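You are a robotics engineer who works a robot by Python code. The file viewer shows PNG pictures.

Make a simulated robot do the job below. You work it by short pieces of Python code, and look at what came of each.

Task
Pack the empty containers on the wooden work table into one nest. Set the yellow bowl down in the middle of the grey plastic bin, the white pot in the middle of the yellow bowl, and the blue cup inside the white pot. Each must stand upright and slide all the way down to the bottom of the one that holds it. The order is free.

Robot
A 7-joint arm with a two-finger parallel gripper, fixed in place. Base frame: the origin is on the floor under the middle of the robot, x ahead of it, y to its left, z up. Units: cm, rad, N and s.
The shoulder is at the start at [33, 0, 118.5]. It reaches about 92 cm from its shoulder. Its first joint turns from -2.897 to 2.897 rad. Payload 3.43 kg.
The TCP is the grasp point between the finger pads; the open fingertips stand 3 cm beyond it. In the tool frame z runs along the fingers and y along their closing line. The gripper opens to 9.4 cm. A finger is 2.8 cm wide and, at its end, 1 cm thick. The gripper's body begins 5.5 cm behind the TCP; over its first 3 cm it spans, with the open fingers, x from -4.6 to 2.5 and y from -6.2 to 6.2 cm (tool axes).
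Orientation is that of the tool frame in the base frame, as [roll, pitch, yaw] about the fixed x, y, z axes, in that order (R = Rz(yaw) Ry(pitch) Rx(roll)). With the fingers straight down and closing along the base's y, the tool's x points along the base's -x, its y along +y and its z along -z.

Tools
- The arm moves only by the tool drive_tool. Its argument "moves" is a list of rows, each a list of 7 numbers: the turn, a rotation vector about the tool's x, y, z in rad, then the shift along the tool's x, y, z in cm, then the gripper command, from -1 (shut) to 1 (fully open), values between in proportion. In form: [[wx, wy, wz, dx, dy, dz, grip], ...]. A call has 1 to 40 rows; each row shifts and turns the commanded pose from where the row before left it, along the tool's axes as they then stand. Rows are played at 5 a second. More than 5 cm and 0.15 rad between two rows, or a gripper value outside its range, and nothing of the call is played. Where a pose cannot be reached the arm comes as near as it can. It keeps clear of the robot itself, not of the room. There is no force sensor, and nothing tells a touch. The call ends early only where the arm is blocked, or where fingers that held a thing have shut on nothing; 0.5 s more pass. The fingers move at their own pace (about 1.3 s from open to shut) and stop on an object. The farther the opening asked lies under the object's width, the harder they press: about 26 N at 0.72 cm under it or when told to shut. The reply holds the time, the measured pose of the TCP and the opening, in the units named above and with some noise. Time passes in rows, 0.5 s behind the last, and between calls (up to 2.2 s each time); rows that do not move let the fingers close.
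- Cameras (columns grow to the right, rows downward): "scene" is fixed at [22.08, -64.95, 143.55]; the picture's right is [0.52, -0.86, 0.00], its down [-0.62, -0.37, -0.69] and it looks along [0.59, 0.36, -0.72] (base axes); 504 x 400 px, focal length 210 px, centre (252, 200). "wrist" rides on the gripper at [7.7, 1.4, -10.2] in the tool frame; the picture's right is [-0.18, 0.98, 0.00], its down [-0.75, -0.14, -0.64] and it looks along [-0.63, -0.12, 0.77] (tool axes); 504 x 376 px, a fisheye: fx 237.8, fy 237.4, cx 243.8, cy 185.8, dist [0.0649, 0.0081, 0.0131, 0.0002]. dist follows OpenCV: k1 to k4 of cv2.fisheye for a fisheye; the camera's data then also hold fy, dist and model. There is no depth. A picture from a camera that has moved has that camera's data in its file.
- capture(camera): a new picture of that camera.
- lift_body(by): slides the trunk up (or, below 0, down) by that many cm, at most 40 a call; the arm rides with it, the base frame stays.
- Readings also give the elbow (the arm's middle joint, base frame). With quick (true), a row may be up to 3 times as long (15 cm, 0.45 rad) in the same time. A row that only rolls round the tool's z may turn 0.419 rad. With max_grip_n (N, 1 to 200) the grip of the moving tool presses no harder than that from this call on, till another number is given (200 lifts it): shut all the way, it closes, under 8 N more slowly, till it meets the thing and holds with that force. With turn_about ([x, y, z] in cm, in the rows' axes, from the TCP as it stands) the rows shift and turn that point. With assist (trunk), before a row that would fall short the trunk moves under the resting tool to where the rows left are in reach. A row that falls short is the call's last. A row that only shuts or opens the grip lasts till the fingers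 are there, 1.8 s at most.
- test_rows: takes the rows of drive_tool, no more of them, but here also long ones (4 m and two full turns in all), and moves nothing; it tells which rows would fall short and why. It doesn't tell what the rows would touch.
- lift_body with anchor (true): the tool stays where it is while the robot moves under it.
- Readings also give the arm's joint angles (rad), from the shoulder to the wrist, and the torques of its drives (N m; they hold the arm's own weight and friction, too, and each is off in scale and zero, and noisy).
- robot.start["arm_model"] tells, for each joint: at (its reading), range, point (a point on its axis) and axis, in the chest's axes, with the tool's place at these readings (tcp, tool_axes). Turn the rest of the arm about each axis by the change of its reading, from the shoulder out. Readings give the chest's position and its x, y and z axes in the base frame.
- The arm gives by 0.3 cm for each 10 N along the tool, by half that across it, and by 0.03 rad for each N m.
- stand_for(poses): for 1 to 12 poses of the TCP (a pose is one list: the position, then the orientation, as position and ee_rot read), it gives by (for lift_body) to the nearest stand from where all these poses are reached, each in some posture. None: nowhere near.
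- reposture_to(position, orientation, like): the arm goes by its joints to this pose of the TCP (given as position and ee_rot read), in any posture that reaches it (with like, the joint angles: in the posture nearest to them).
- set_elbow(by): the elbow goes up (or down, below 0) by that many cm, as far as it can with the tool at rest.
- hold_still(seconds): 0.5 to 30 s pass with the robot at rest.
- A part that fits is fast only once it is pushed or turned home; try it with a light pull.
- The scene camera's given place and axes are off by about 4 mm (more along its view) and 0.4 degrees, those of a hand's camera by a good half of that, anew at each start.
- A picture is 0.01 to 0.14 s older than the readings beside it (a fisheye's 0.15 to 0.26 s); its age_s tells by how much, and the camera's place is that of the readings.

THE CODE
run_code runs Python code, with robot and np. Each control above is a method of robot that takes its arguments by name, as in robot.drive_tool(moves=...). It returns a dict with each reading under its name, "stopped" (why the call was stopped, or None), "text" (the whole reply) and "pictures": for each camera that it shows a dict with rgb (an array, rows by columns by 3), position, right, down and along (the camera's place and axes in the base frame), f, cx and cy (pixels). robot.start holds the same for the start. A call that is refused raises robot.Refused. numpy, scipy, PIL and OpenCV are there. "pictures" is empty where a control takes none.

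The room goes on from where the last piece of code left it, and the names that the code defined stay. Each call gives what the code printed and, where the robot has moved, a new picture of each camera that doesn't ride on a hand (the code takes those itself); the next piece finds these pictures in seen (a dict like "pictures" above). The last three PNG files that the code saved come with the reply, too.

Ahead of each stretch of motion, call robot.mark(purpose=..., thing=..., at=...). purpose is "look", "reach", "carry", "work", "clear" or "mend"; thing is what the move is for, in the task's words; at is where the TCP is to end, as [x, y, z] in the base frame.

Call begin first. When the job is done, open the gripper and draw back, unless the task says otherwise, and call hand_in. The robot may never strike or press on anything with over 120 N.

Request:
begin()

```text
The code runs in /workdir/runs/start0.
time_s: 0.0
position: [45.86, -21.89, 119.89]
ee_rot: [-3.141, 0.001, 3.14]
finger_gap: 9.38
joint angles: [-0.244, 2.032, 1.108, 2.217, -2.21, -1.623, -2.098]
joint torques: [0.79, 10.7, -6.47, -5.52, -0.98, 0.11, 0.01]
elbow: [65.39, 4.62, 136.61]
trunk travel left (down, up): [-38.0, 23.0]
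chest position: [32.96, 0.03, 118.42]
chest axes: [[1.0, -0.0002, -0.0002], [0.0002, 1.0, 0.0], [0.0002, 0.0, 1.0]]
at 0 s; pictures: scene
```

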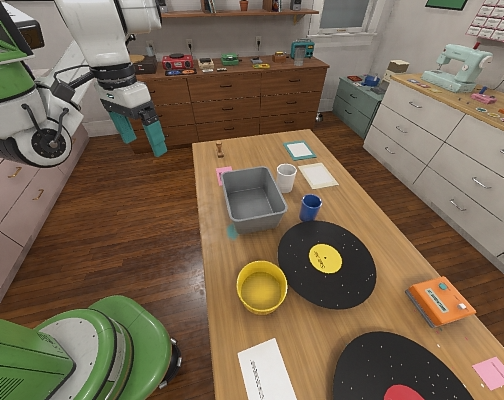

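```python
from PIL import Image
import cv2
print({k:v for k,v in robot.start.items() if k not in('pictures',)})
s=robot.capture(camera='scene')['pictures']['scene']
w=robot.capture(camera='wrist')['pictures']['wrist']
print({k:v for k,v in s.items() if k!='rgb'});print({k:v for k,v in w.items() if k!='rgb'})
Image.fromarray(s['rgb']).crop((190,130,390,330)).resize((1200,1200),Image.LANCZOS).save('s.png')
Image.fromarray(w['rgb']).resize((1008,752),Image.LANCZOS).save('w.png')
```

```text
{'stopped': None, 'text': 'time_s: 0.0\nposition: [45.86, -21.89, 119.89]\nee_rot: [-3.141, 0.001, 3.14]\nfinger_gap: 9.38\njoint angles: [-0.244, 2.032, 1.108, 2.217, -2.21, -1.623, -2.098]\njoint torques: [0.79, 10.7, -6.47, -5.52, -0.98, 0.11, 0.01]\nelbow: [65.39, 4.62, 136.61]\ntrunk travel left (down, up): [-38.0, 23.0]\nchest position: [32.96, 0.03, 118.42]\nchest axes: [[1.0, -0.0002, -0.0002], [0.0002, 1.0, 0.0], [0.0002, 0.0, 1.0]]', 'time_s': 0.0, 'position': [45.86, -21.89, 119.89], 'ee_rot': [-3.141, 0.001, 3.14], 'finger_gap': 9.38, 'joint angles': [-0.244, 2.032, 1.108, 2.217, -2.21, -1.623, -2.098], 'joint torques': [0.79, 10.7, -6.47, -5.52, -0.98, 0.11, 0.01], 'elbow': [65.39, 4.62, 136.61], 'trunk travel left (down, up)': [-38.0, 23.0], 'chest position': [32.96, 0.03, 118.42], 'chest axes': [[1.0, -0.0002, -0.0002], [0.0002, 1.0, 0.0], [0.0002, 0.0, 1.0]], 'arm_model': {'at': [-0.24452, 2.03121, 1.10863, 2.21604, -2.20941, -1.62246, -2.09823], 'range': [[-2.86234, 2.86234], [-1.15192, 2.16421], [-2.56563, 2.56563], [0.03491, 2.56563], [-2.86234, 2.86234], [-2.00713, 2.00713], [-3.00197, 3.00197]], 'point': [[-0.02, 0.0, 10.03], [-0.02, 0.0, 0.03], [9.65, 2.41, 4.97], [32.32, 4.61, 18.01], [29.68, -5.89, 20.79], [12.84, -21.93, 21.95], [12.84, -21.93, 14.95]], 'axis':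 [[0.0002, 0.0, -1.0], [0.2421, -0.9703, 0.0], [0.8692, 0.2169, 0.4444], [0.4939, -0.3363, -0.8018], [-0.5032, -0.8626, 0.0518], [-0.8638, 0.5039, 0.0], [-0.0001, -0.0001, -1.0]], 'slides': [False, False, False, False, False, False, False], 'tcp': [12.84, -21.94, 1.45], 'tool_axes': [[-1.0, 0.0006, 0.0001], [0.0006, 1.0, -0.0001], [-0.0001, -0.0001, -1.0]]}}
{'position': array([ 22.08, -64.95, 143.55]), 'right': array([ 0.5157, -0.8568,  0.    ]), 'down': array([-0.6206, -0.3735, -0.6894]), 'along': array([ 0.5907,  0.3555, -0.7244]), 'f': 209.8, 'cx': 252.0, 'cy': 200.0, 'age_s': 0.094}
{'position': array([ 38.28, -20.41, 129.94]), 'right': array([1.859e-01, 9.826e-01, 1.000e-04]), 'down': array([ 0.7535, -0.1426,  0.6418]), 'along': array([ 0.6307, -0.1192, -0.7669]), 'f': 237.8, 'cx': 243.8, 'cy': 185.8, 'fy': 237.4, 'dist': array([0.0649, 0.0081, 0.0131, 0.0002]), 'model': 'fisheye', 'age_s': 0.257}
at 0 s; pictures: s.png, w.png
```

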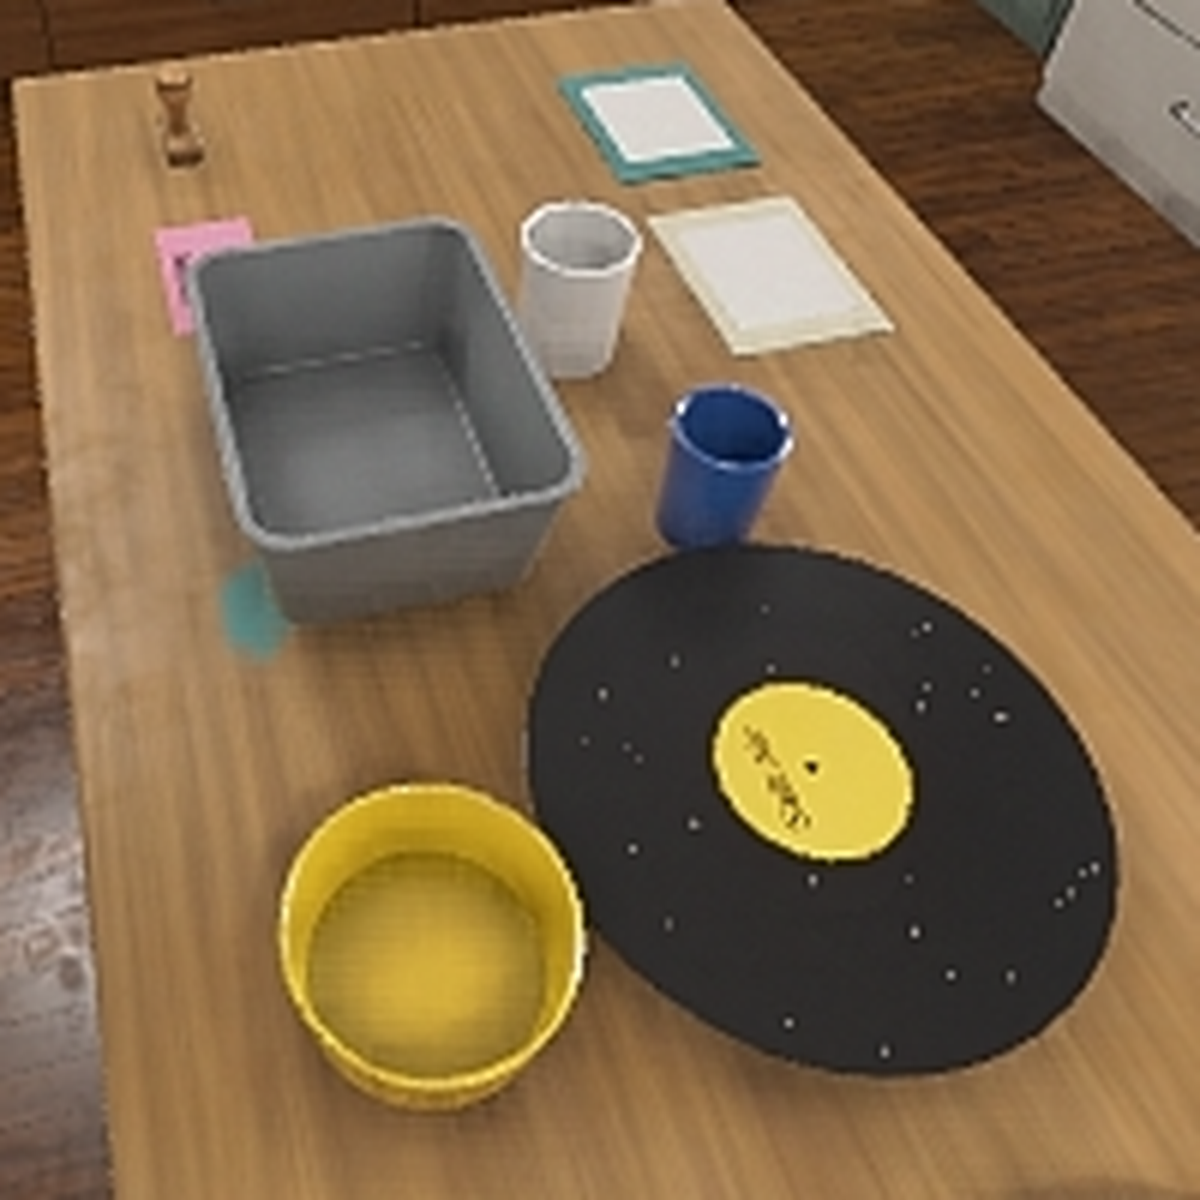

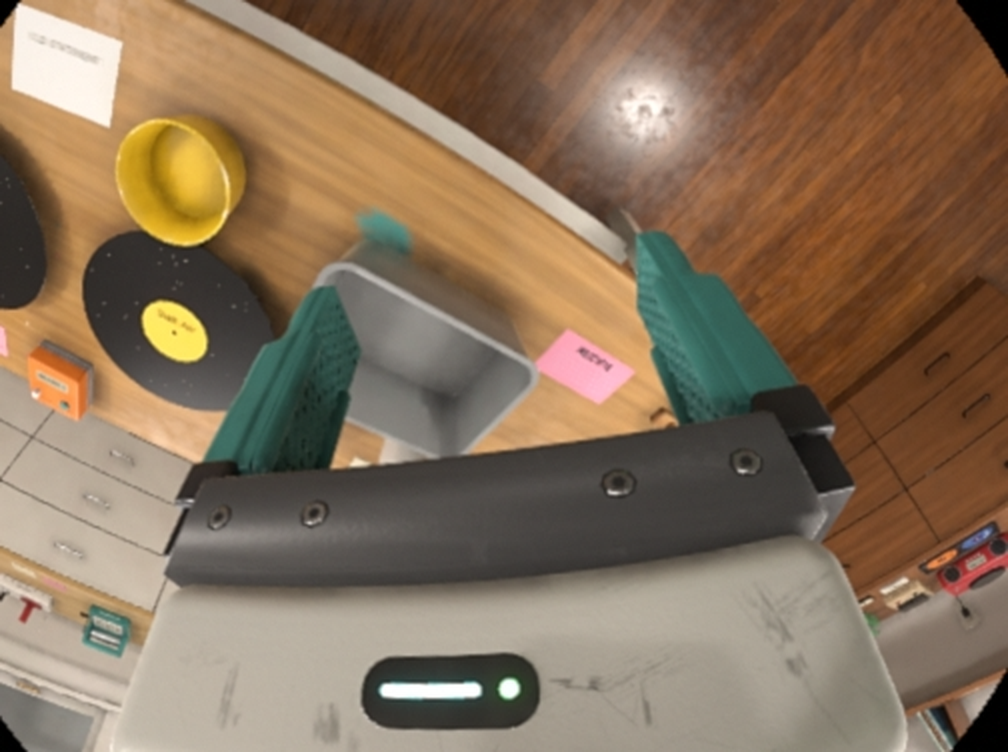

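```python
from scipy.spatial.transform import Rotation as Rot
from scipy.optimize import least_squares
def ray(p,u,v):
    if 'dist' in p:
        x=(u-p['cx'])/p['f'];y=(v-p['cy'])/p['fy'];td=np.hypot(x,y);t=td;k=p['dist']
        for _ in range(30):
            t-= (t*(1+k[0]*t**2+k[1]*t**4+k[2]*t**6+k[3]*t**8)-td)/(1+3*k[0]*t**2+5*k[1]*t**4+7*k[2]*t**6+9*k[3]*t**8)
        d=np.array([np.sin(t)*x/td,np.sin(t)*y/td,np.cos(t)])
    else: d=np.array([(u-p['cx'])/p['f'],(v-p['cy'])/p['f'],1])
    d=d[0]*p['right']+d[1]*p['down']+d[2]*p['along'];return d/np.linalg.norm(d)
def proj(p,P):
    P=np.atleast_2d(P)-p['position'];x=P@p['right'];y=P@p['down'];z=P@p['along']
    if 'dist' in p:
        r=np.hypot(x,y);t=np.arctan2(r,z);k=p['dist'];td=t*(1+k[0]*t**2+k[1]*t**4+k[2]*t**6+k[3]*t**8)
        return np.c_[p['cx']+p['f']*td*x/r,p['cy']+p['fy']*td*y/r]
    return np.c_[p['cx']+p['f']*x/z,p['cy']+p['f']*y/z]
def onz(p,u,v,z):
    d=ray(p,u,v);return p['position']+d*(z-p['position'][2])/d[2]
def tri(obs):
    A=np.zeros((3,3));b=np.zeros(3)
    for p,u,v in obs:
        d=ray(p,u,v);M=np.eye(3)-np.outer(d,d);A+=M;b+=M@p['position']
    X=np.linalg.solve(A,b)
    return X,[np.round(proj(p,X)[0]-[u,v],1) for p,u,v in obs]
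S=lambda a,b:(190+a/6-.5,130+b/6-.5)
W=lambda a,b:(a/2-.5,b/2-.5)
np.set_printoptions(precision=2,suppress=True)
print('record',tri([(s,*S(811,767)),(w,*W(174,332))]))
print('stain',tri([(s,*S(252,612)),(w,*W(385,230))]))
print('pink',tri([(s,*S(156,229)),(w,*W(634,372))]))
print('pink',tri([(s,*S(247,218)),(w,*W(600,404))]))
print('pink',tri([(s,*S(175,335)),(w,*W(568,329))]))
print('paper',tri([(s,274.5,338),(w,*W(110,126))]))
print('paper',tri([(s,238,352),(w,*W(123,42))]))
def crop(p,box,k,name,pts=None):
    im=np.array(Image.fromarray(p['rgb']).crop(box).resize(((box[2]-box[0])*k,(box[3]-box[1])*k),Image.BICUBIC))
    if pts is not None:
        for u,v in pts: cv2.circle(im,(int(round((u+.5-box[0])*k)),int(round((v+.5-box[1])*k))),2,(255,0,0),-1)
    Image.fromarray(im).save(name)
crop(w,(40,40,140,140),10,'a.png');crop(s,(225,250,300,325),13,'b.png');crop(s,(265,155,335,230),14,'c.png')
```

```text
record (array([ 61.76, -67.82,  83.25]), [array([ 0.1, -0.1]), array([-0. , -0.2])])
stain (array([ 56.37, -35.65,  80.23]), [array([ 0.2, -0.2]), array([ 0. , -0.4])])
pink (array([81.98, -8.43, 81.33]), [array([-0.1,  0.2]), array([0. , 0.4])])
pink (array([ 87.71, -13.26,  80.68]), [array([-0. ,  0.1]), array([0. , 0.1])])
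pink (array([ 73.44, -16.85,  80.76]), [array([ 0.1, -0.1]), array([-0. , -0.3])])
paper (array([ 35.06, -64.01,  79.73]), [array([ 0.3, -0.3]), array([-0. , -0.4])])
paper (array([ 27.65, -57.56,  79.83]), [array([ 0.1, -0.1]), array([-0. , -0.1])])
at 0 s; pictures: a.png, b.png, c.png
```

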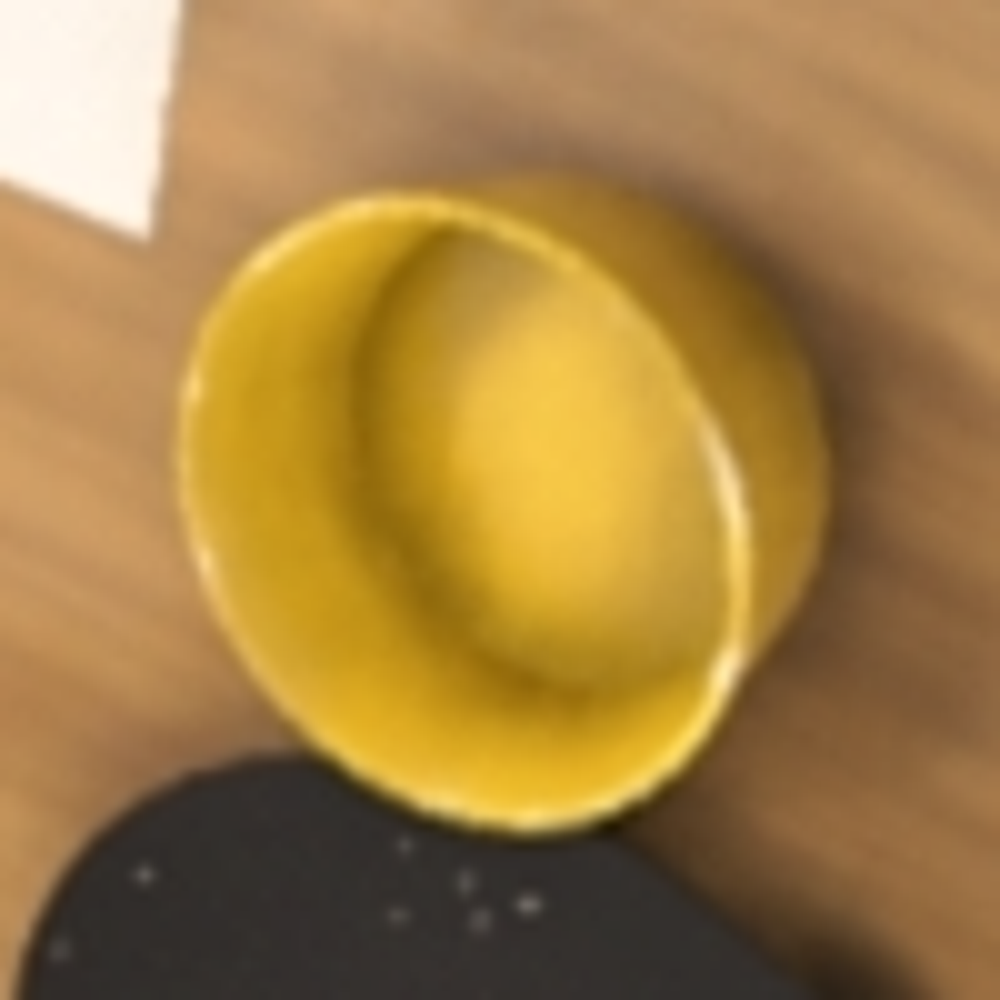

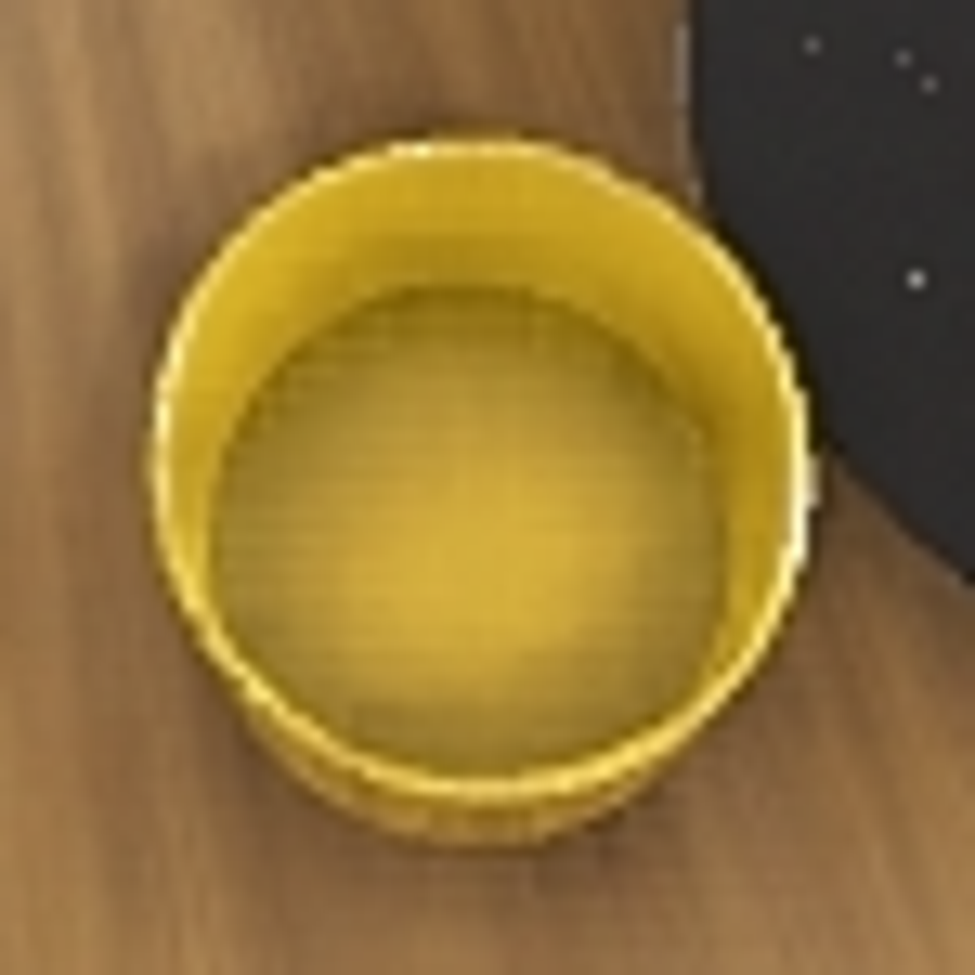

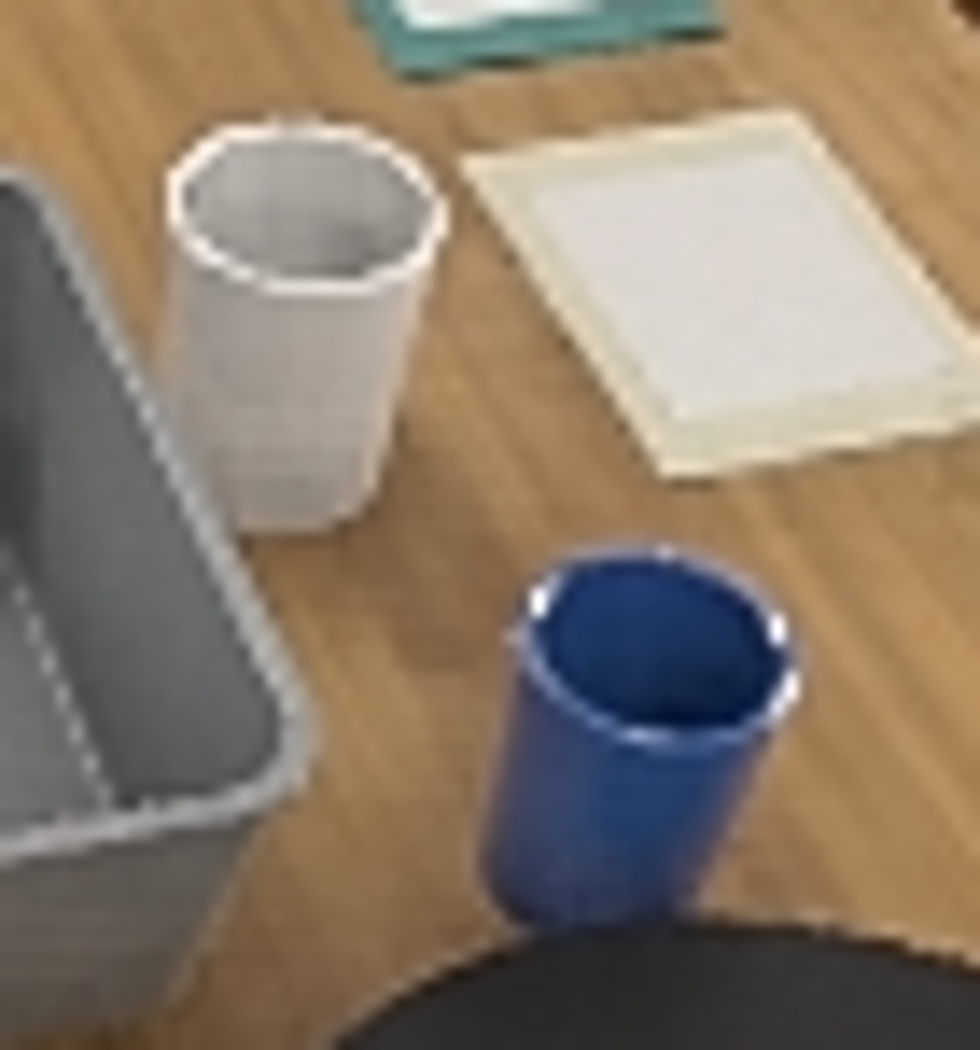

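```python
def px(box,k,pts): return [(box[0]+a/k-.5,box[1]+b/k-.5) for a,b in pts]
def circ(c,r,n=60):
    t=np.linspace(0,2*np.pi,n,endpoint=False);return np.c_[c[0]+r*np.cos(t),c[1]+r*np.sin(t),np.full(n,c[2])]
def fitc(obs,x0,z=None):
    def f(x):
        zz=x[3] if z is None else z;r=[]
        for p,pts in obs:
            for u,v in pts:
                q=onz(p,u,v,zz);r.append(np.hypot(q[0]-x[0],q[1]-x[1])-x[2])
        return r
    o=least_squares(f,x0 if z is None else x0[:3]);return o.x,np.std(o.fun)
bw=px((40,40),10,[(400,205),(260,263),(192,390),(205,565),(300,725),(440,805),(540,820),(660,775),(733,660),(735,510),(680,380),(570,262)])
bs=px((225,250),13,[(410,150),(560,155),(700,230),(790,380),(800,520),(750,650),(640,750),(490,790),(360,765),(250,690),(170,550),(168,380),(250,225)])
print('bowl',fitc([(w,bw),(s,bs)],[42,-55,7,87]))
print(fitc([(s,bs)],[42,-55,7,87],87),fitc([(w,bw)],[42,-55,7,87],87))
bwb=px((40,40),10,[(440,235),(375,320),(358,430),(390,550),(480,655),(580,695),(660,680)])
bsb=px((225,250),13,[(450,288),(580,305),(690,410),(728,540),(715,630),(215,600),(215,490),(290,360)])
print('bowl floor',fitc([(w,bwb),(s,bsb)],[42,-55,7,81]))
ps=px((265,155),14,[(290,125),(370,140),(425,185),(437,225),(400,272),(330,288),(250,275),(190,235),(175,195),(215,145)])
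cs=px((265,155),14,[(660,553),(730,580),(778,625),(790,685),(745,730),(660,738),(590,715),(535,660),(538,600),(590,560)])
for z in (88,89,90,91,92,93):
    print(z,'pot',fitc([(s,ps)],[90,-40,4],z),'cup',fitc([(s,cs)],[80,-55,4],z))
pb=px((265,155),14,[(245,530),(290,533),(340,522),(372,495)])
cb=px((265,155),14,[(480,860),(492,900),(530,928),(695,900)])
print([onz(s,*q,80.3) for q in pb],[onz(s,*q,80.3) for q in cb])
crop(w,(150,110,280,240),8,'a.png');crop(s,(215,160,295,240),13,'b.png')
```

```text
bowl (array([ 43.59, -55.15,   6.87,  85.45]), np.float64(0.11493306094297798))
(array([ 42.89, -55.37,   6.71]), np.float64(0.04664646601495049)) (array([ 43.54, -53.98,   6.6 ]), np.float64(0.04885235937740383))
bowl floor (array([ 43.62, -55.09,   5.77,  80.6 ]), np.float64(0.1867060220135552))
88 pot (array([ 90.44, -40.87,   3.95]), np.float64(0.046695888012575744)) cup (array([ 78.37, -56.45,   3.36]), np.float64(0.04009523784044818))
89 pot (array([ 89.21, -41.3 ,   3.88]), np.float64(0.045855277967345)) cup (array([ 77.35, -56.6 ,   3.3 ]), np.float64(0.03937345138067277))
90 pot (array([ 87.98, -41.73,   3.81]), np.float64(0.04501466792211439)) cup (array([ 76.34, -56.76,   3.24]), np.float64(0.03865166492089961))
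91 pot (array([ 86.75, -42.17,   3.73]), np.float64(0.04417405787688197)) cup (array([ 75.33, -56.91,   3.18]), np.float64(0.037929878461122474))
92 pot (array([ 85.52, -42.6 ,   3.66]), np.float64(0.04333344783164981)) cup (array([ 74.31, -57.06,   3.12]), np.float64(0.037208092001349176))
93 pot (array([ 84.29, -43.04,   3.59]), np.float64(0.04249283778642108)) cup (array([ 73.3 , -57.21,   3.06]), np.float64(0.036486305541573644))
[array([ 84.22, -42.65,  80.3 ]), array([ 84.82, -43.89,  80.3 ]), array([ 86.06, -45.01,  80.3 ]), array([ 87.68, -45.36,  80.3 ])] [array([ 75.71, -53.87,  80.3 ]), array([ 74.56, -54.69,  80.3 ]), array([ 74.18, -55.95,  80.3 ]), array([ 77.43, -59.46,  80.3 ])]
at 0 s; pictures: a.png, b.png
```

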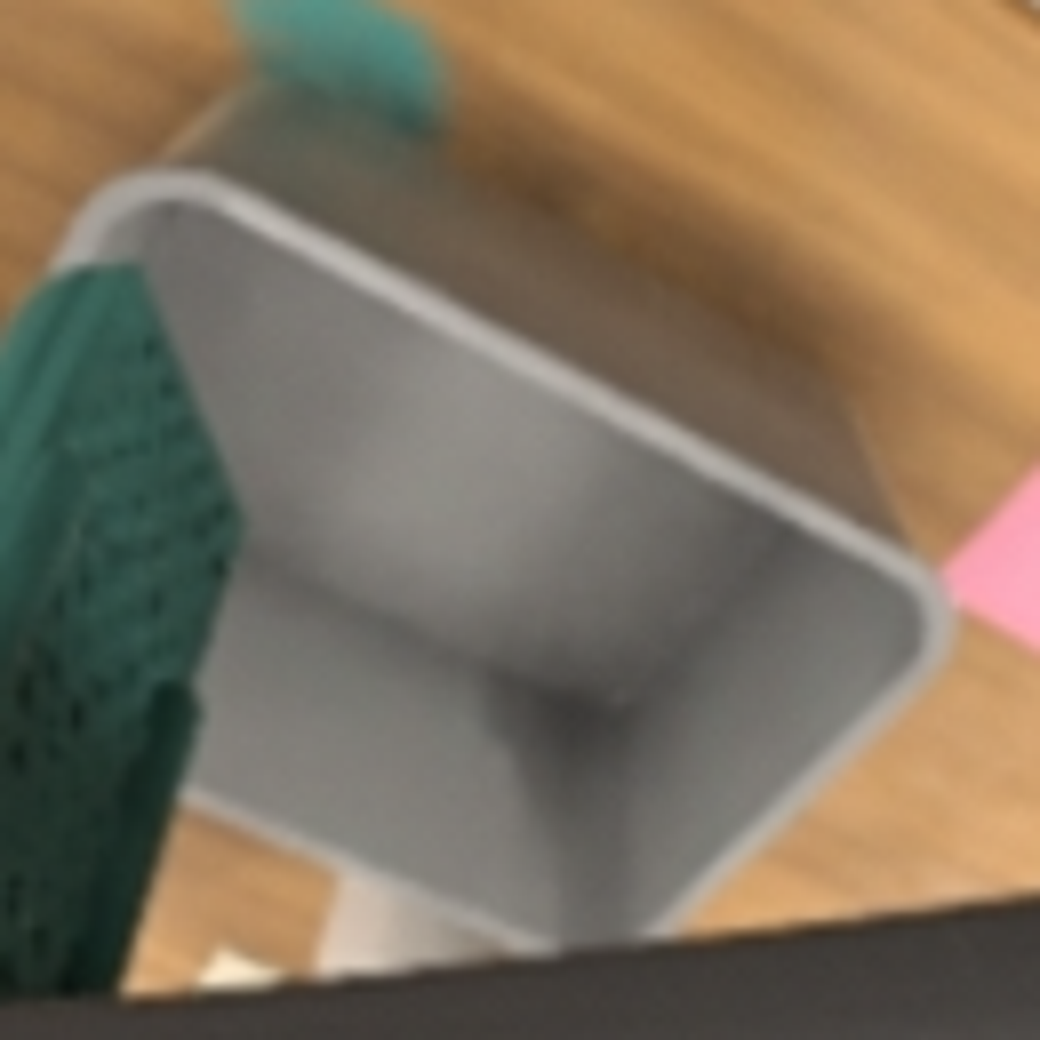

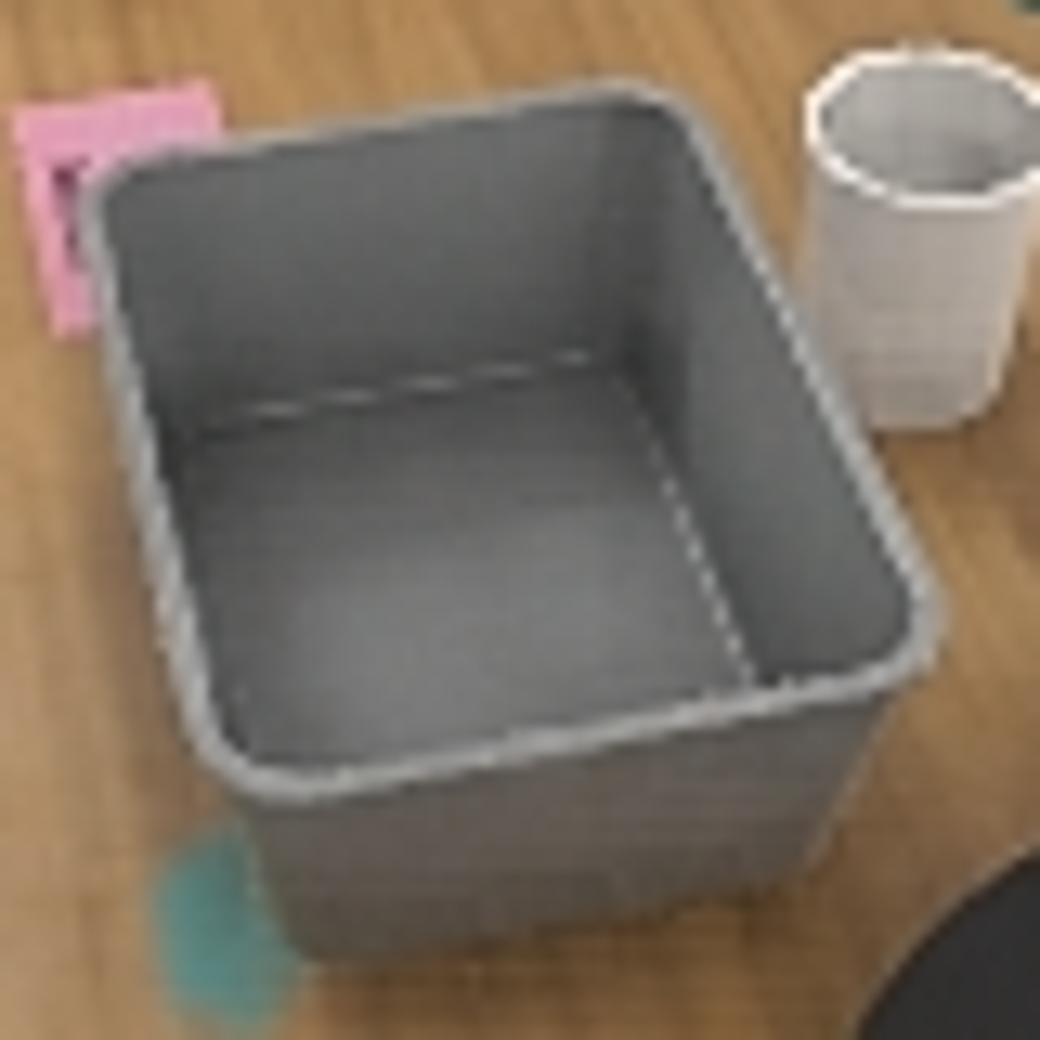

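```python
def sdrr(q,x):
    c,sn=np.cos(x[2]),np.sin(x[2]);d=q[:2]-x[:2];l=np.abs([c*d[0]+sn*d[1],-sn*d[0]+c*d[1]])-np.array([x[3],x[4]])+x[5]
    return np.linalg.norm(np.maximum(l,0))+min(max(l),0)-x[5]
def fitr(obs,x0):
    o=least_squares(lambda x:[sdrr(onz(p,u,v,x[6]),x) for p,pts in obs for u,v in pts],x0);return o.x,np.std(o.fun)
rw=px((150,110),8,[(85,235),(125,195),(185,187),(300,240),(500,347),(700,460),(880,560),(935,615),(915,680),(800,795),(680,915),(500,930),(350,865),(200,800)])
rs=px((215,160),13,[(95,205),(130,168),(300,138),(500,105),(620,88),(690,120),(760,255),(850,440),(925,600),(900,665),(800,695),(550,742),(320,785),(240,770),(195,700),(150,500),(112,320)])
print(fitr([(w,rw),(s,rs)],[68,-35,.8,12,9,2,92]))
for a,b in [(280,410),(570,358),(670,490),(745,670)]:
    print(onz(s,*px((215,160),13,[(a,b)])[0],80.5))
for a,b in [(330,965),(790,880)]:
    print(onz(s,*px((215,160),13,[(a,b)])[0],80.2))
Image.fromarray(s['rgb']).resize((1512,1200),Image.LANCZOS).save('s.png')
```

```text
(array([ 69.55, -36.12,   0.78,  12.6 ,   9.49,   2.83,  90.63]), np.float64(0.08840821041949273))
[ 74.52 -25.34  80.5 ]
[ 81.69 -32.34  80.5 ]
[ 77.93 -38.22  80.5 ]
[ 72.37 -43.82  80.5 ]
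[ 57.06 -38.79  80.2 ]
[ 66.26 -48.44  80.2 ]
at 0 s; pictures: s.png
```

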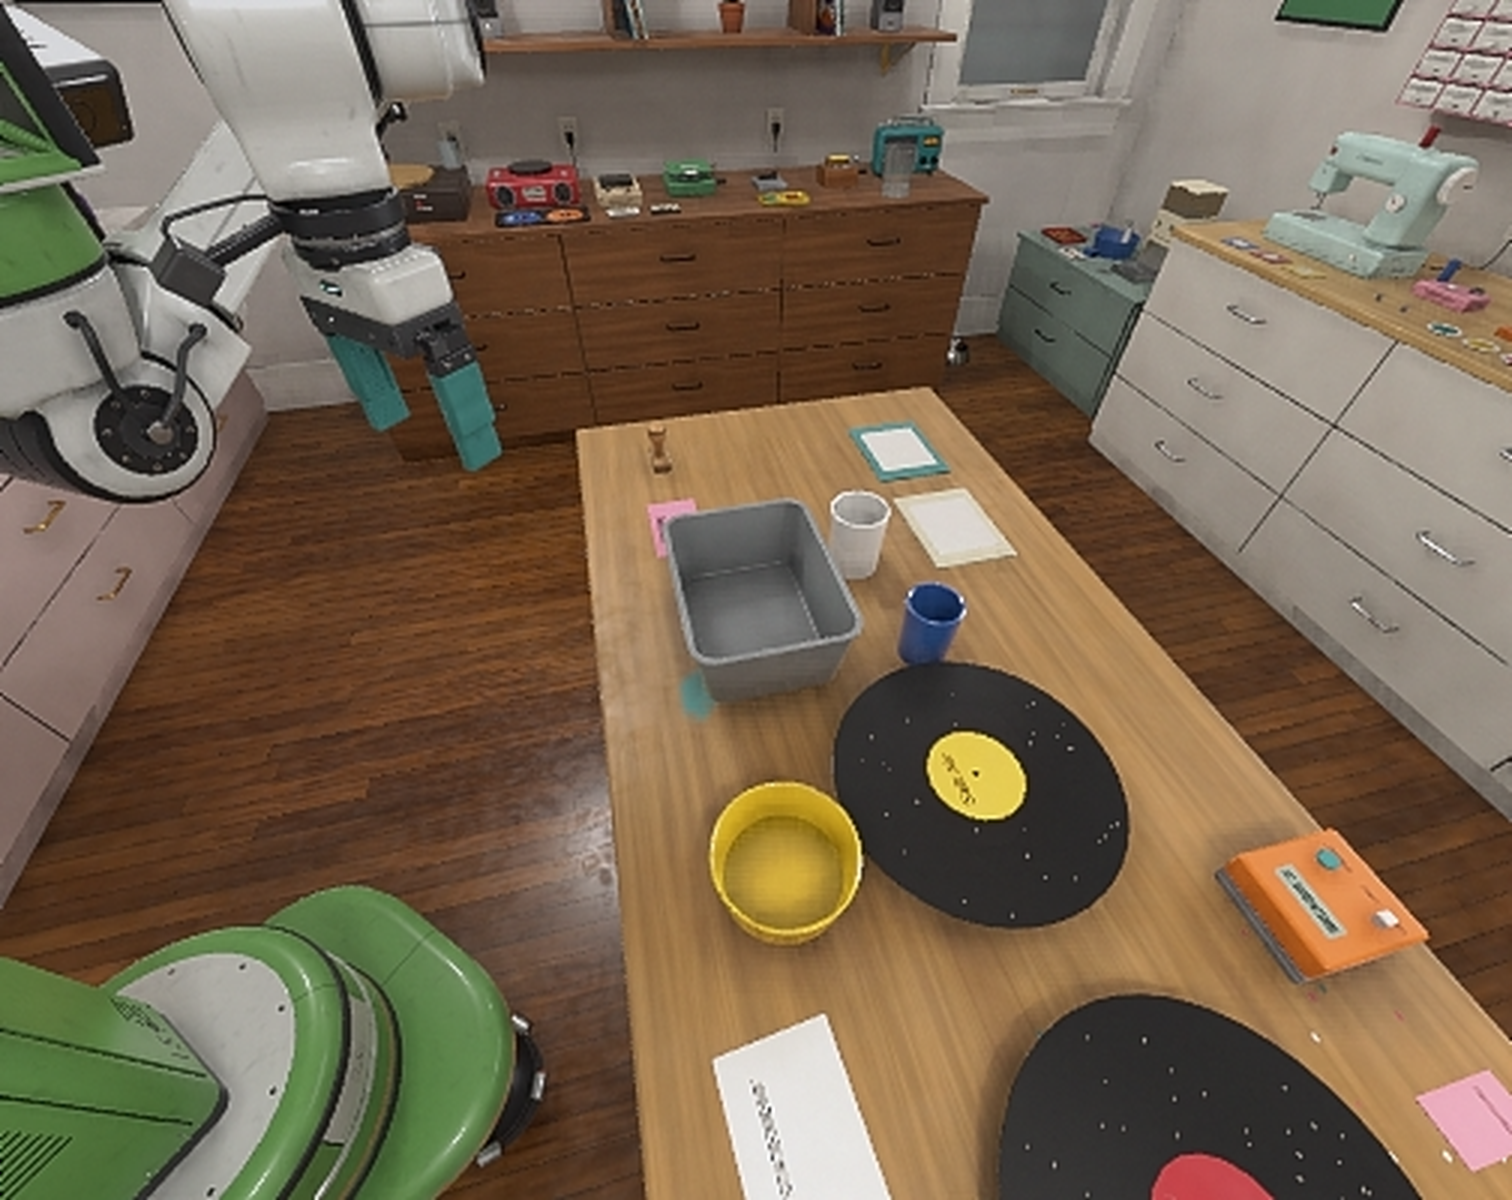

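```python
from scipy.spatial.transform import Slerp
def Rdown(yaw,tilt=0,pitch=0):
    # yaw: turn about base z from the start pose; tilt about tool x; pitch about tool y
    return Rot.from_euler('z',yaw)*Rot.from_matrix(np.diag([-1.,1,-1]))*Rot.from_rotvec([tilt,0,0])*Rot.from_rotvec([0,pitch,0])
def g(gap): return float(np.clip(gap/9.4*2-1,-1,1))
cur=dict(p=np.array(robot.start['position']),R=Rot.from_euler('xyz',robot.start['ee_rot']),g=1.0)
def plan(wps,v=4.0,blend=4.0,start=None,ramp=1.2):
    st=start or cur
    P=[st['p']]+[np.array(a[0],float) for a in wps];Rs=[st['R']]+[a[1] for a in wps];G=[st['g']]+[a[2] for a in wps]
    L=[max(np.linalg.norm(P[i+1]-P[i]),(Rs[i].inv()*Rs[i+1]).magnitude()/0.135*v,1e-3) for i in range(len(wps))]
    T=np.r_[0,np.cumsum(L)];sl=Slerp(T,Rot.concatenate(Rs));P=np.array(P)
    lin=lambda t:np.array([np.interp(t,T,P[:,k]) for k in range(3)])
    def pos(t):
        for i in range(1,len(T)-1):
            b=min(blend,L[i-1]/2,L[i]/2)
            if abs(t-T[i])<b:
                u=(t-T[i]+b)/(2*b);return (1-u)**2*lin(T[i]-b)+2*u*(1-u)*P[i]+u*u*lin(T[i]+b)
        return lin(t)
    n=1
    while True:
        k=np.arange(n);sp=np.minimum(v,np.minimum(k+1,n-k)*ramp)
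        if sp.sum()>=T[-1]:break
        n+=1
    ts=np.minimum(np.cumsum(sp)/sp.sum()*T[-1],T[-1]);rows=[];p,R=P[0],Rs[0]
    for t in ts:
        p2,R2=pos(t),sl(t);rows.append([*map(float,(R.inv()*R2).as_rotvec()),*map(float,R.inv().apply(p2-p)),float(np.interp(t,T,G))]);p,R=p2,R2
    return rows,dict(p=p,R=R,g=G[-1])
def show(r):
    print({k:r[k] for k in('stopped','time_s','position','ee_rot','finger_gap','joint angles','joint torques','elbow')})
def go(wps,**k):
    global cur,last
    rows,end=plan(wps,**k);r=robot.drive_tool(moves=rows);last=r;show(r)
    print('err',np.array(r['position'])-end['p'],np.round((end['R'].inv()*Rot.from_euler('xyz',r['ee_rot'])).as_rotvec(),3).tolist())
    cur=end if not r['stopped'] else dict(p=np.array(r['position']),R=Rot.from_euler('xyz',r['ee_rot']),g=end['g'])
    return r
ax=np.array([np.cos(.78),np.sin(.78),0]);yb=.78-np.pi/2
Rb=Rdown(yb,0.12);print(Rb.as_matrix())
bc=np.array([43.59,-55.15,85.45]);binc=np.array([69.55,-36.12,90.6])
pg=bc+ax*6.95+[0,0,.6];pp=np.r_[binc[:2],86.4]+ax*6.95
wps=[(pg+[0,0,10],Rb,0),(pg,Rb,0),(pg+[0,0,14],Rb,0),(pp+[0,0,14],Rb,0),(pp,Rb,0),(pp+[0,0,14],Rb,0),([87.5,-42,101],Rdown(yb),1),([87.5,-42,89],Rdown(yb),1),([87.5,-42,103],Rdown(yb),1),([69.5,-36,103],Rdown(yb),1),([69.5,-36,90],Rdown(yb),1),([69.5,-36,100],Rdown(yb),1),([76.8,-56.7,100],Rdown(yb),1),([76.8,-56.7,90],Rdown(yb),1)]
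def longrows(wps):
    p,R=cur['p'],cur['R'];rows=[]
    for q,R2,gg in wps:
        q=np.array(q,float);rows.append([*map(float,(R.inv()*R2).as_rotvec()),*map(float,R.inv().apply(q-p)),gg]);p,R=q,R2
    return rows
print(robot.test_rows(moves=longrows(wps))['text'])
```

```text
[[-0.7   0.71 -0.09]
 [ 0.71  0.7  -0.08]
 [ 0.   -0.12 -0.99]]
would fall short: row 13, 14 (row 13: joint 4 at its end (1 is at the shoulder); short by 1.3 cm and 0.0 rad; the last pose is in reach with the trunk moved by -5.0 cm; with assist the robot looks for a place from which the rows are in reach)
at 0 s; pictures: scene
```

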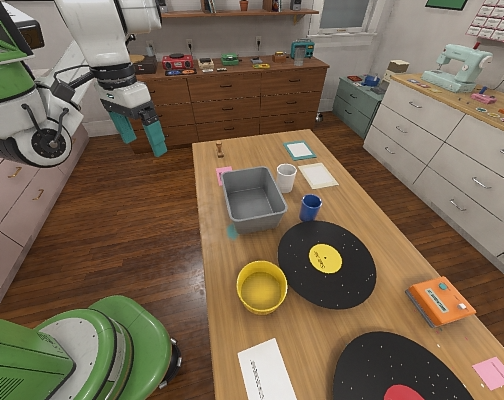

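```python
for pit in (-.08,-.12,-.18):
    Rc=Rdown(-.9,0,pit);print(pit,Rc.as_matrix()[:,2])
    w2=wps[:12]+[([76.8,-56.7,101],Rc,1),([76.8,-56.7,91],Rc,1),([76.8,-56.7,106],Rc,1),([69.5,-36,106],Rc,1),([69.5,-36,94],Rc,1)]
    print(robot.test_rows(moves=longrows(w2))['text'])
```

```text
-0.08 [ 0.05 -0.06 -1.  ]
every row is in reach
-0.12 [ 0.07 -0.09 -0.99]
every row is in reach
-0.18 [ 0.11 -0.14 -0.98]
every row is in reach
at 0 s; pictures: scene
```

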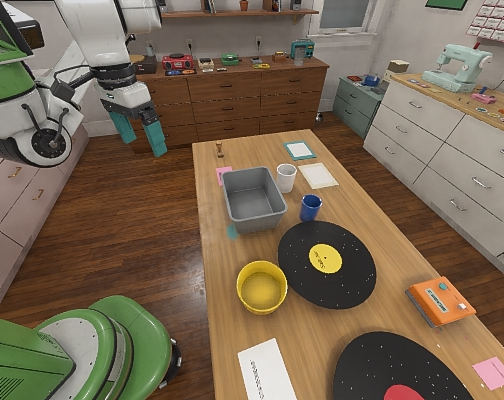

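```python
zb=Rb.as_matrix()[:,2]
robot.mark(purpose='reach',thing='yellow bowl',at=pg.tolist())
r=go([(pg-zb*18,Rb,g(4)),(pg-zb*9,Rb,g(4))])
w1=robot.capture(camera='wrist')['pictures']['wrist'];s1=robot.capture(camera='scene')['pictures']['scene']
crop(w1,(0,0,504,376),3,'w.png');crop(s1,(170,150,330,330),6,'s.png')
```

```text
{'stopped': None, 'time_s': 3.1, 'position': [49.36, -49.47, 94.98], 'ee_rot': [-3.019, -0.004, 2.35], 'finger_gap': 4.03, 'joint angles': [0.407, 1.517, 1.602, 1.532, -1.571, -1.429, -1.143], 'joint torques': [0.1, 19.27, -9.71, 0.89, -0.94, 0.18, -0.05], 'elbow': [65.36, -18.29, 116.1]}
err [ 0.06  0.03 -0.01] [0.003, 0.004, 0.0]
at 3 s; pictures: scene, w.png, s.png
```

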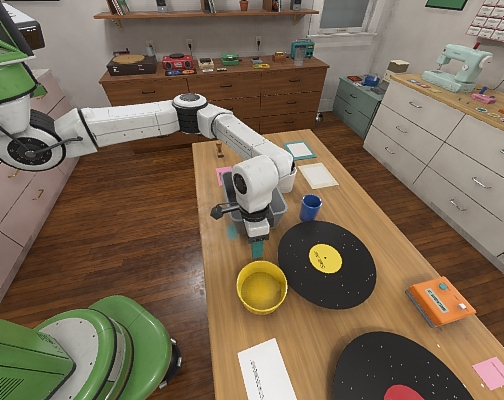

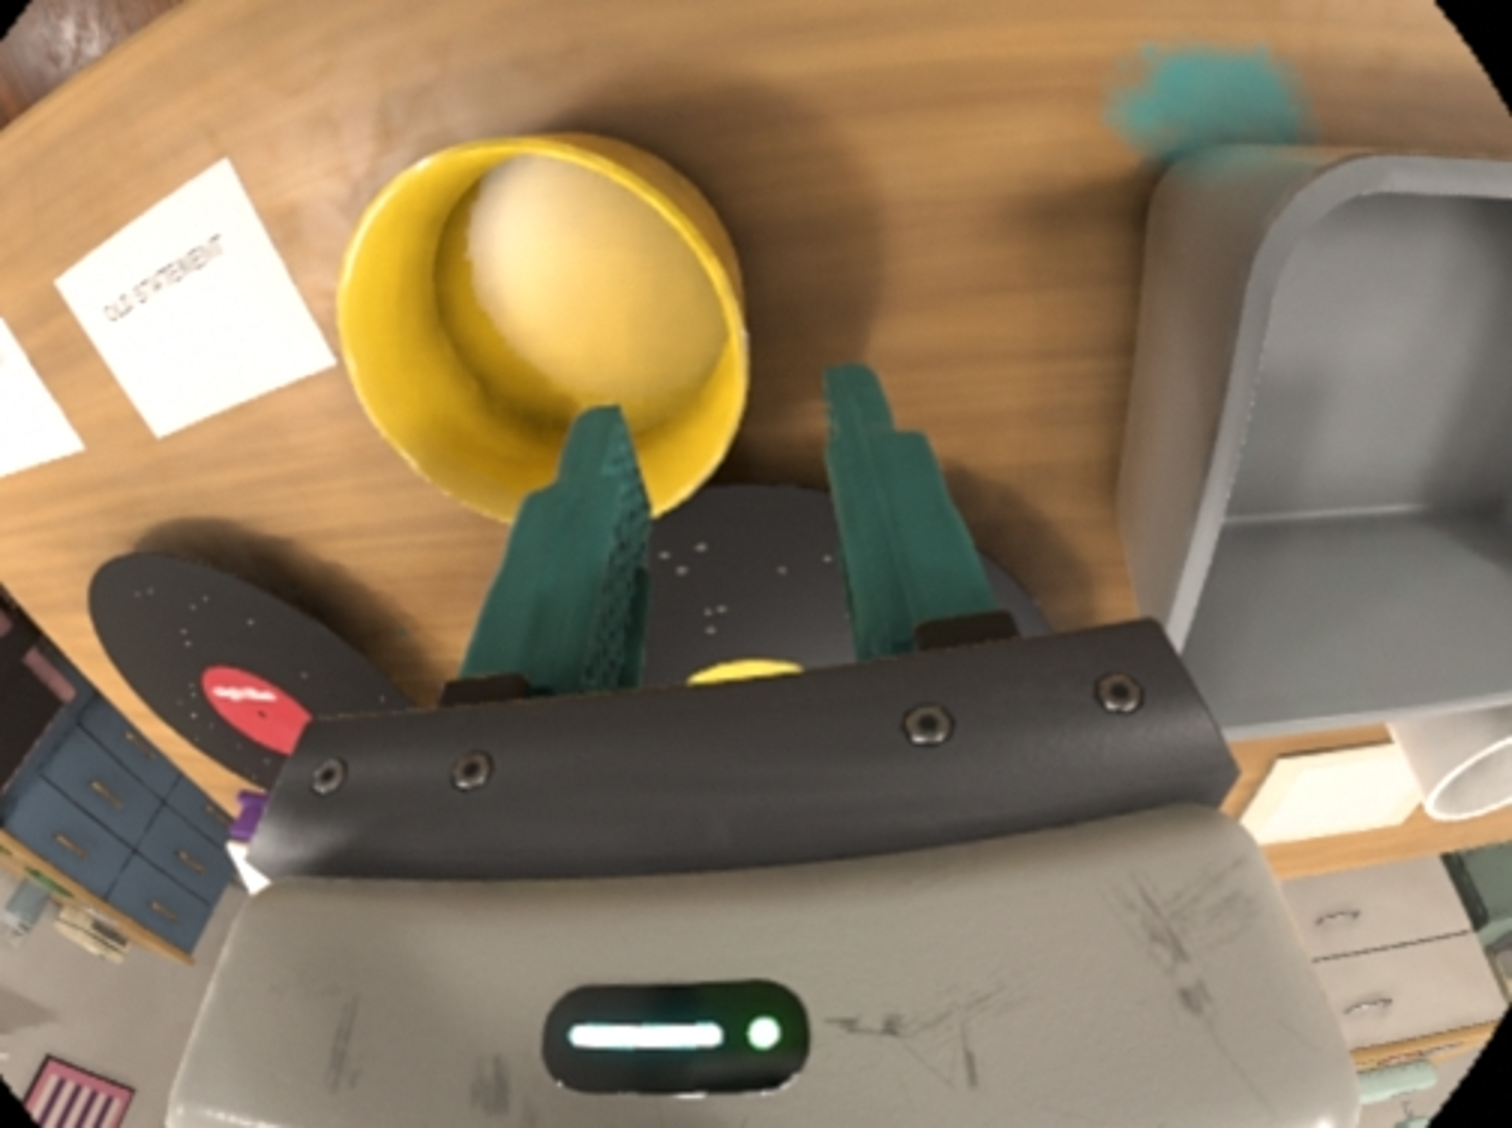

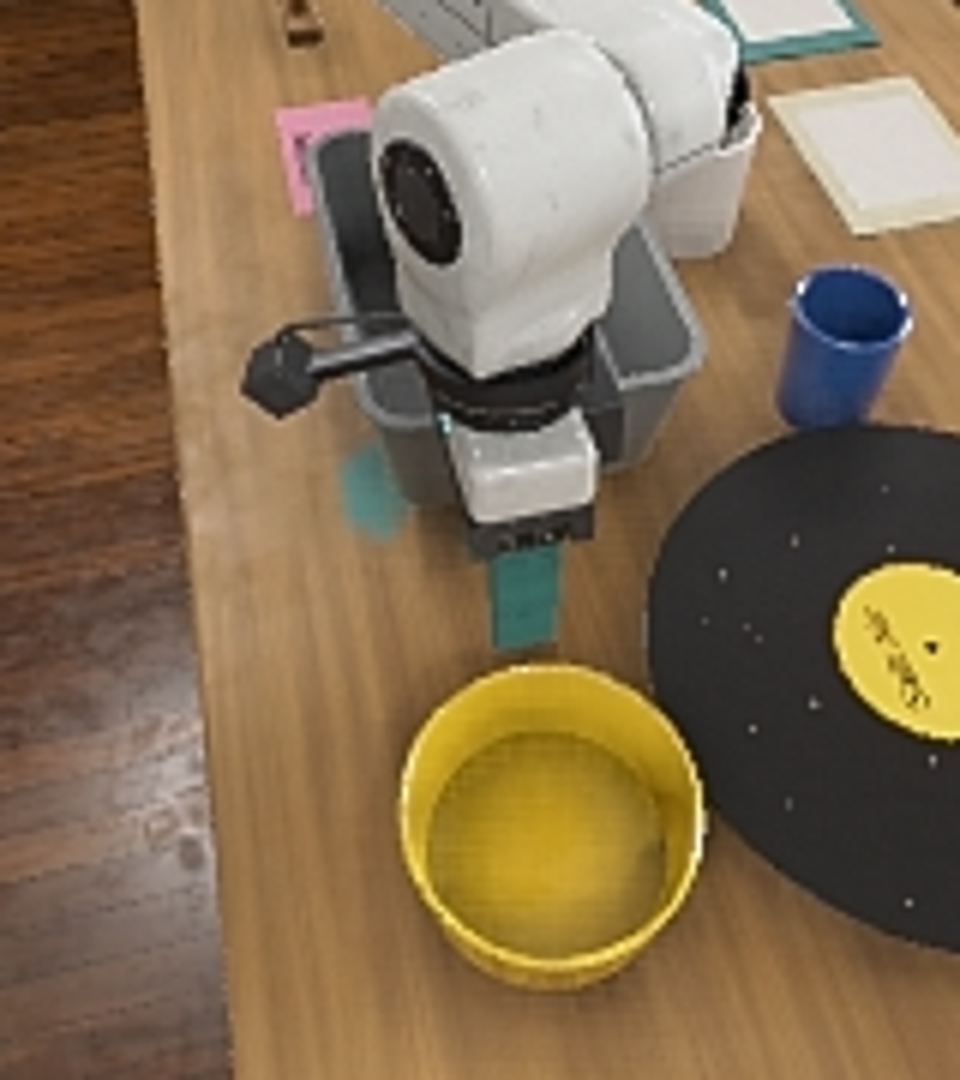

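```python
W3=lambda a,b:(a/3-.5,b/3-.5)
print('paper',tri([(s,274.5,338),(w,*W(110,126)),(w1,*W3(337,364))]))
print('paper',tri([(s,238,352),(w,*W(123,42)),(w1,*W3(227,157))]))
print('paper',tri([(w,*W(110,126)),(w1,*W3(337,364))]))
print('paper',tri([(w,*W(123,42)),(w1,*W3(227,157))]))
box=(105,35,260,185)
crop(w1,box,8,'a.png',np.r_[proj(w1,circ(bc,6.87)),proj(w1,circ([43.6,-55.1,80.4],5.9))])
def tw(r,P): return np.array(r['position'])+Rot.from_euler('xyz',r['ee_rot']).apply(P)
tips=[[x,y,3] for x in(-1.4,1.4) for y in(-3.01,-2.01,2.01,3.01)]
crop(w1,(140,100,350,240),6,'b.png',proj(w1,tw(r,tips)))
```

```text
paper (array([ 35.13, -64.07,  79.64]), [array([ 0.6, -0.4]), array([ 0.1, -0.1]), array([-0.7, -0.8])])
paper (array([ 27.65, -57.54,  79.77]), [array([ 0. , -0.1]), array([ 0.2, -0.1]), array([-0.2,  0.3])])
paper (array([ 35.13, -64.41,  79.32]), [array([-0.,  0.]), array([ 0., -0.])])
paper (array([ 27.68, -57.51,  79.83]), [array([ 0.2, -0. ]), array([-0.3,  0.3])])
at 3 s; pictures: a.png, b.png
```

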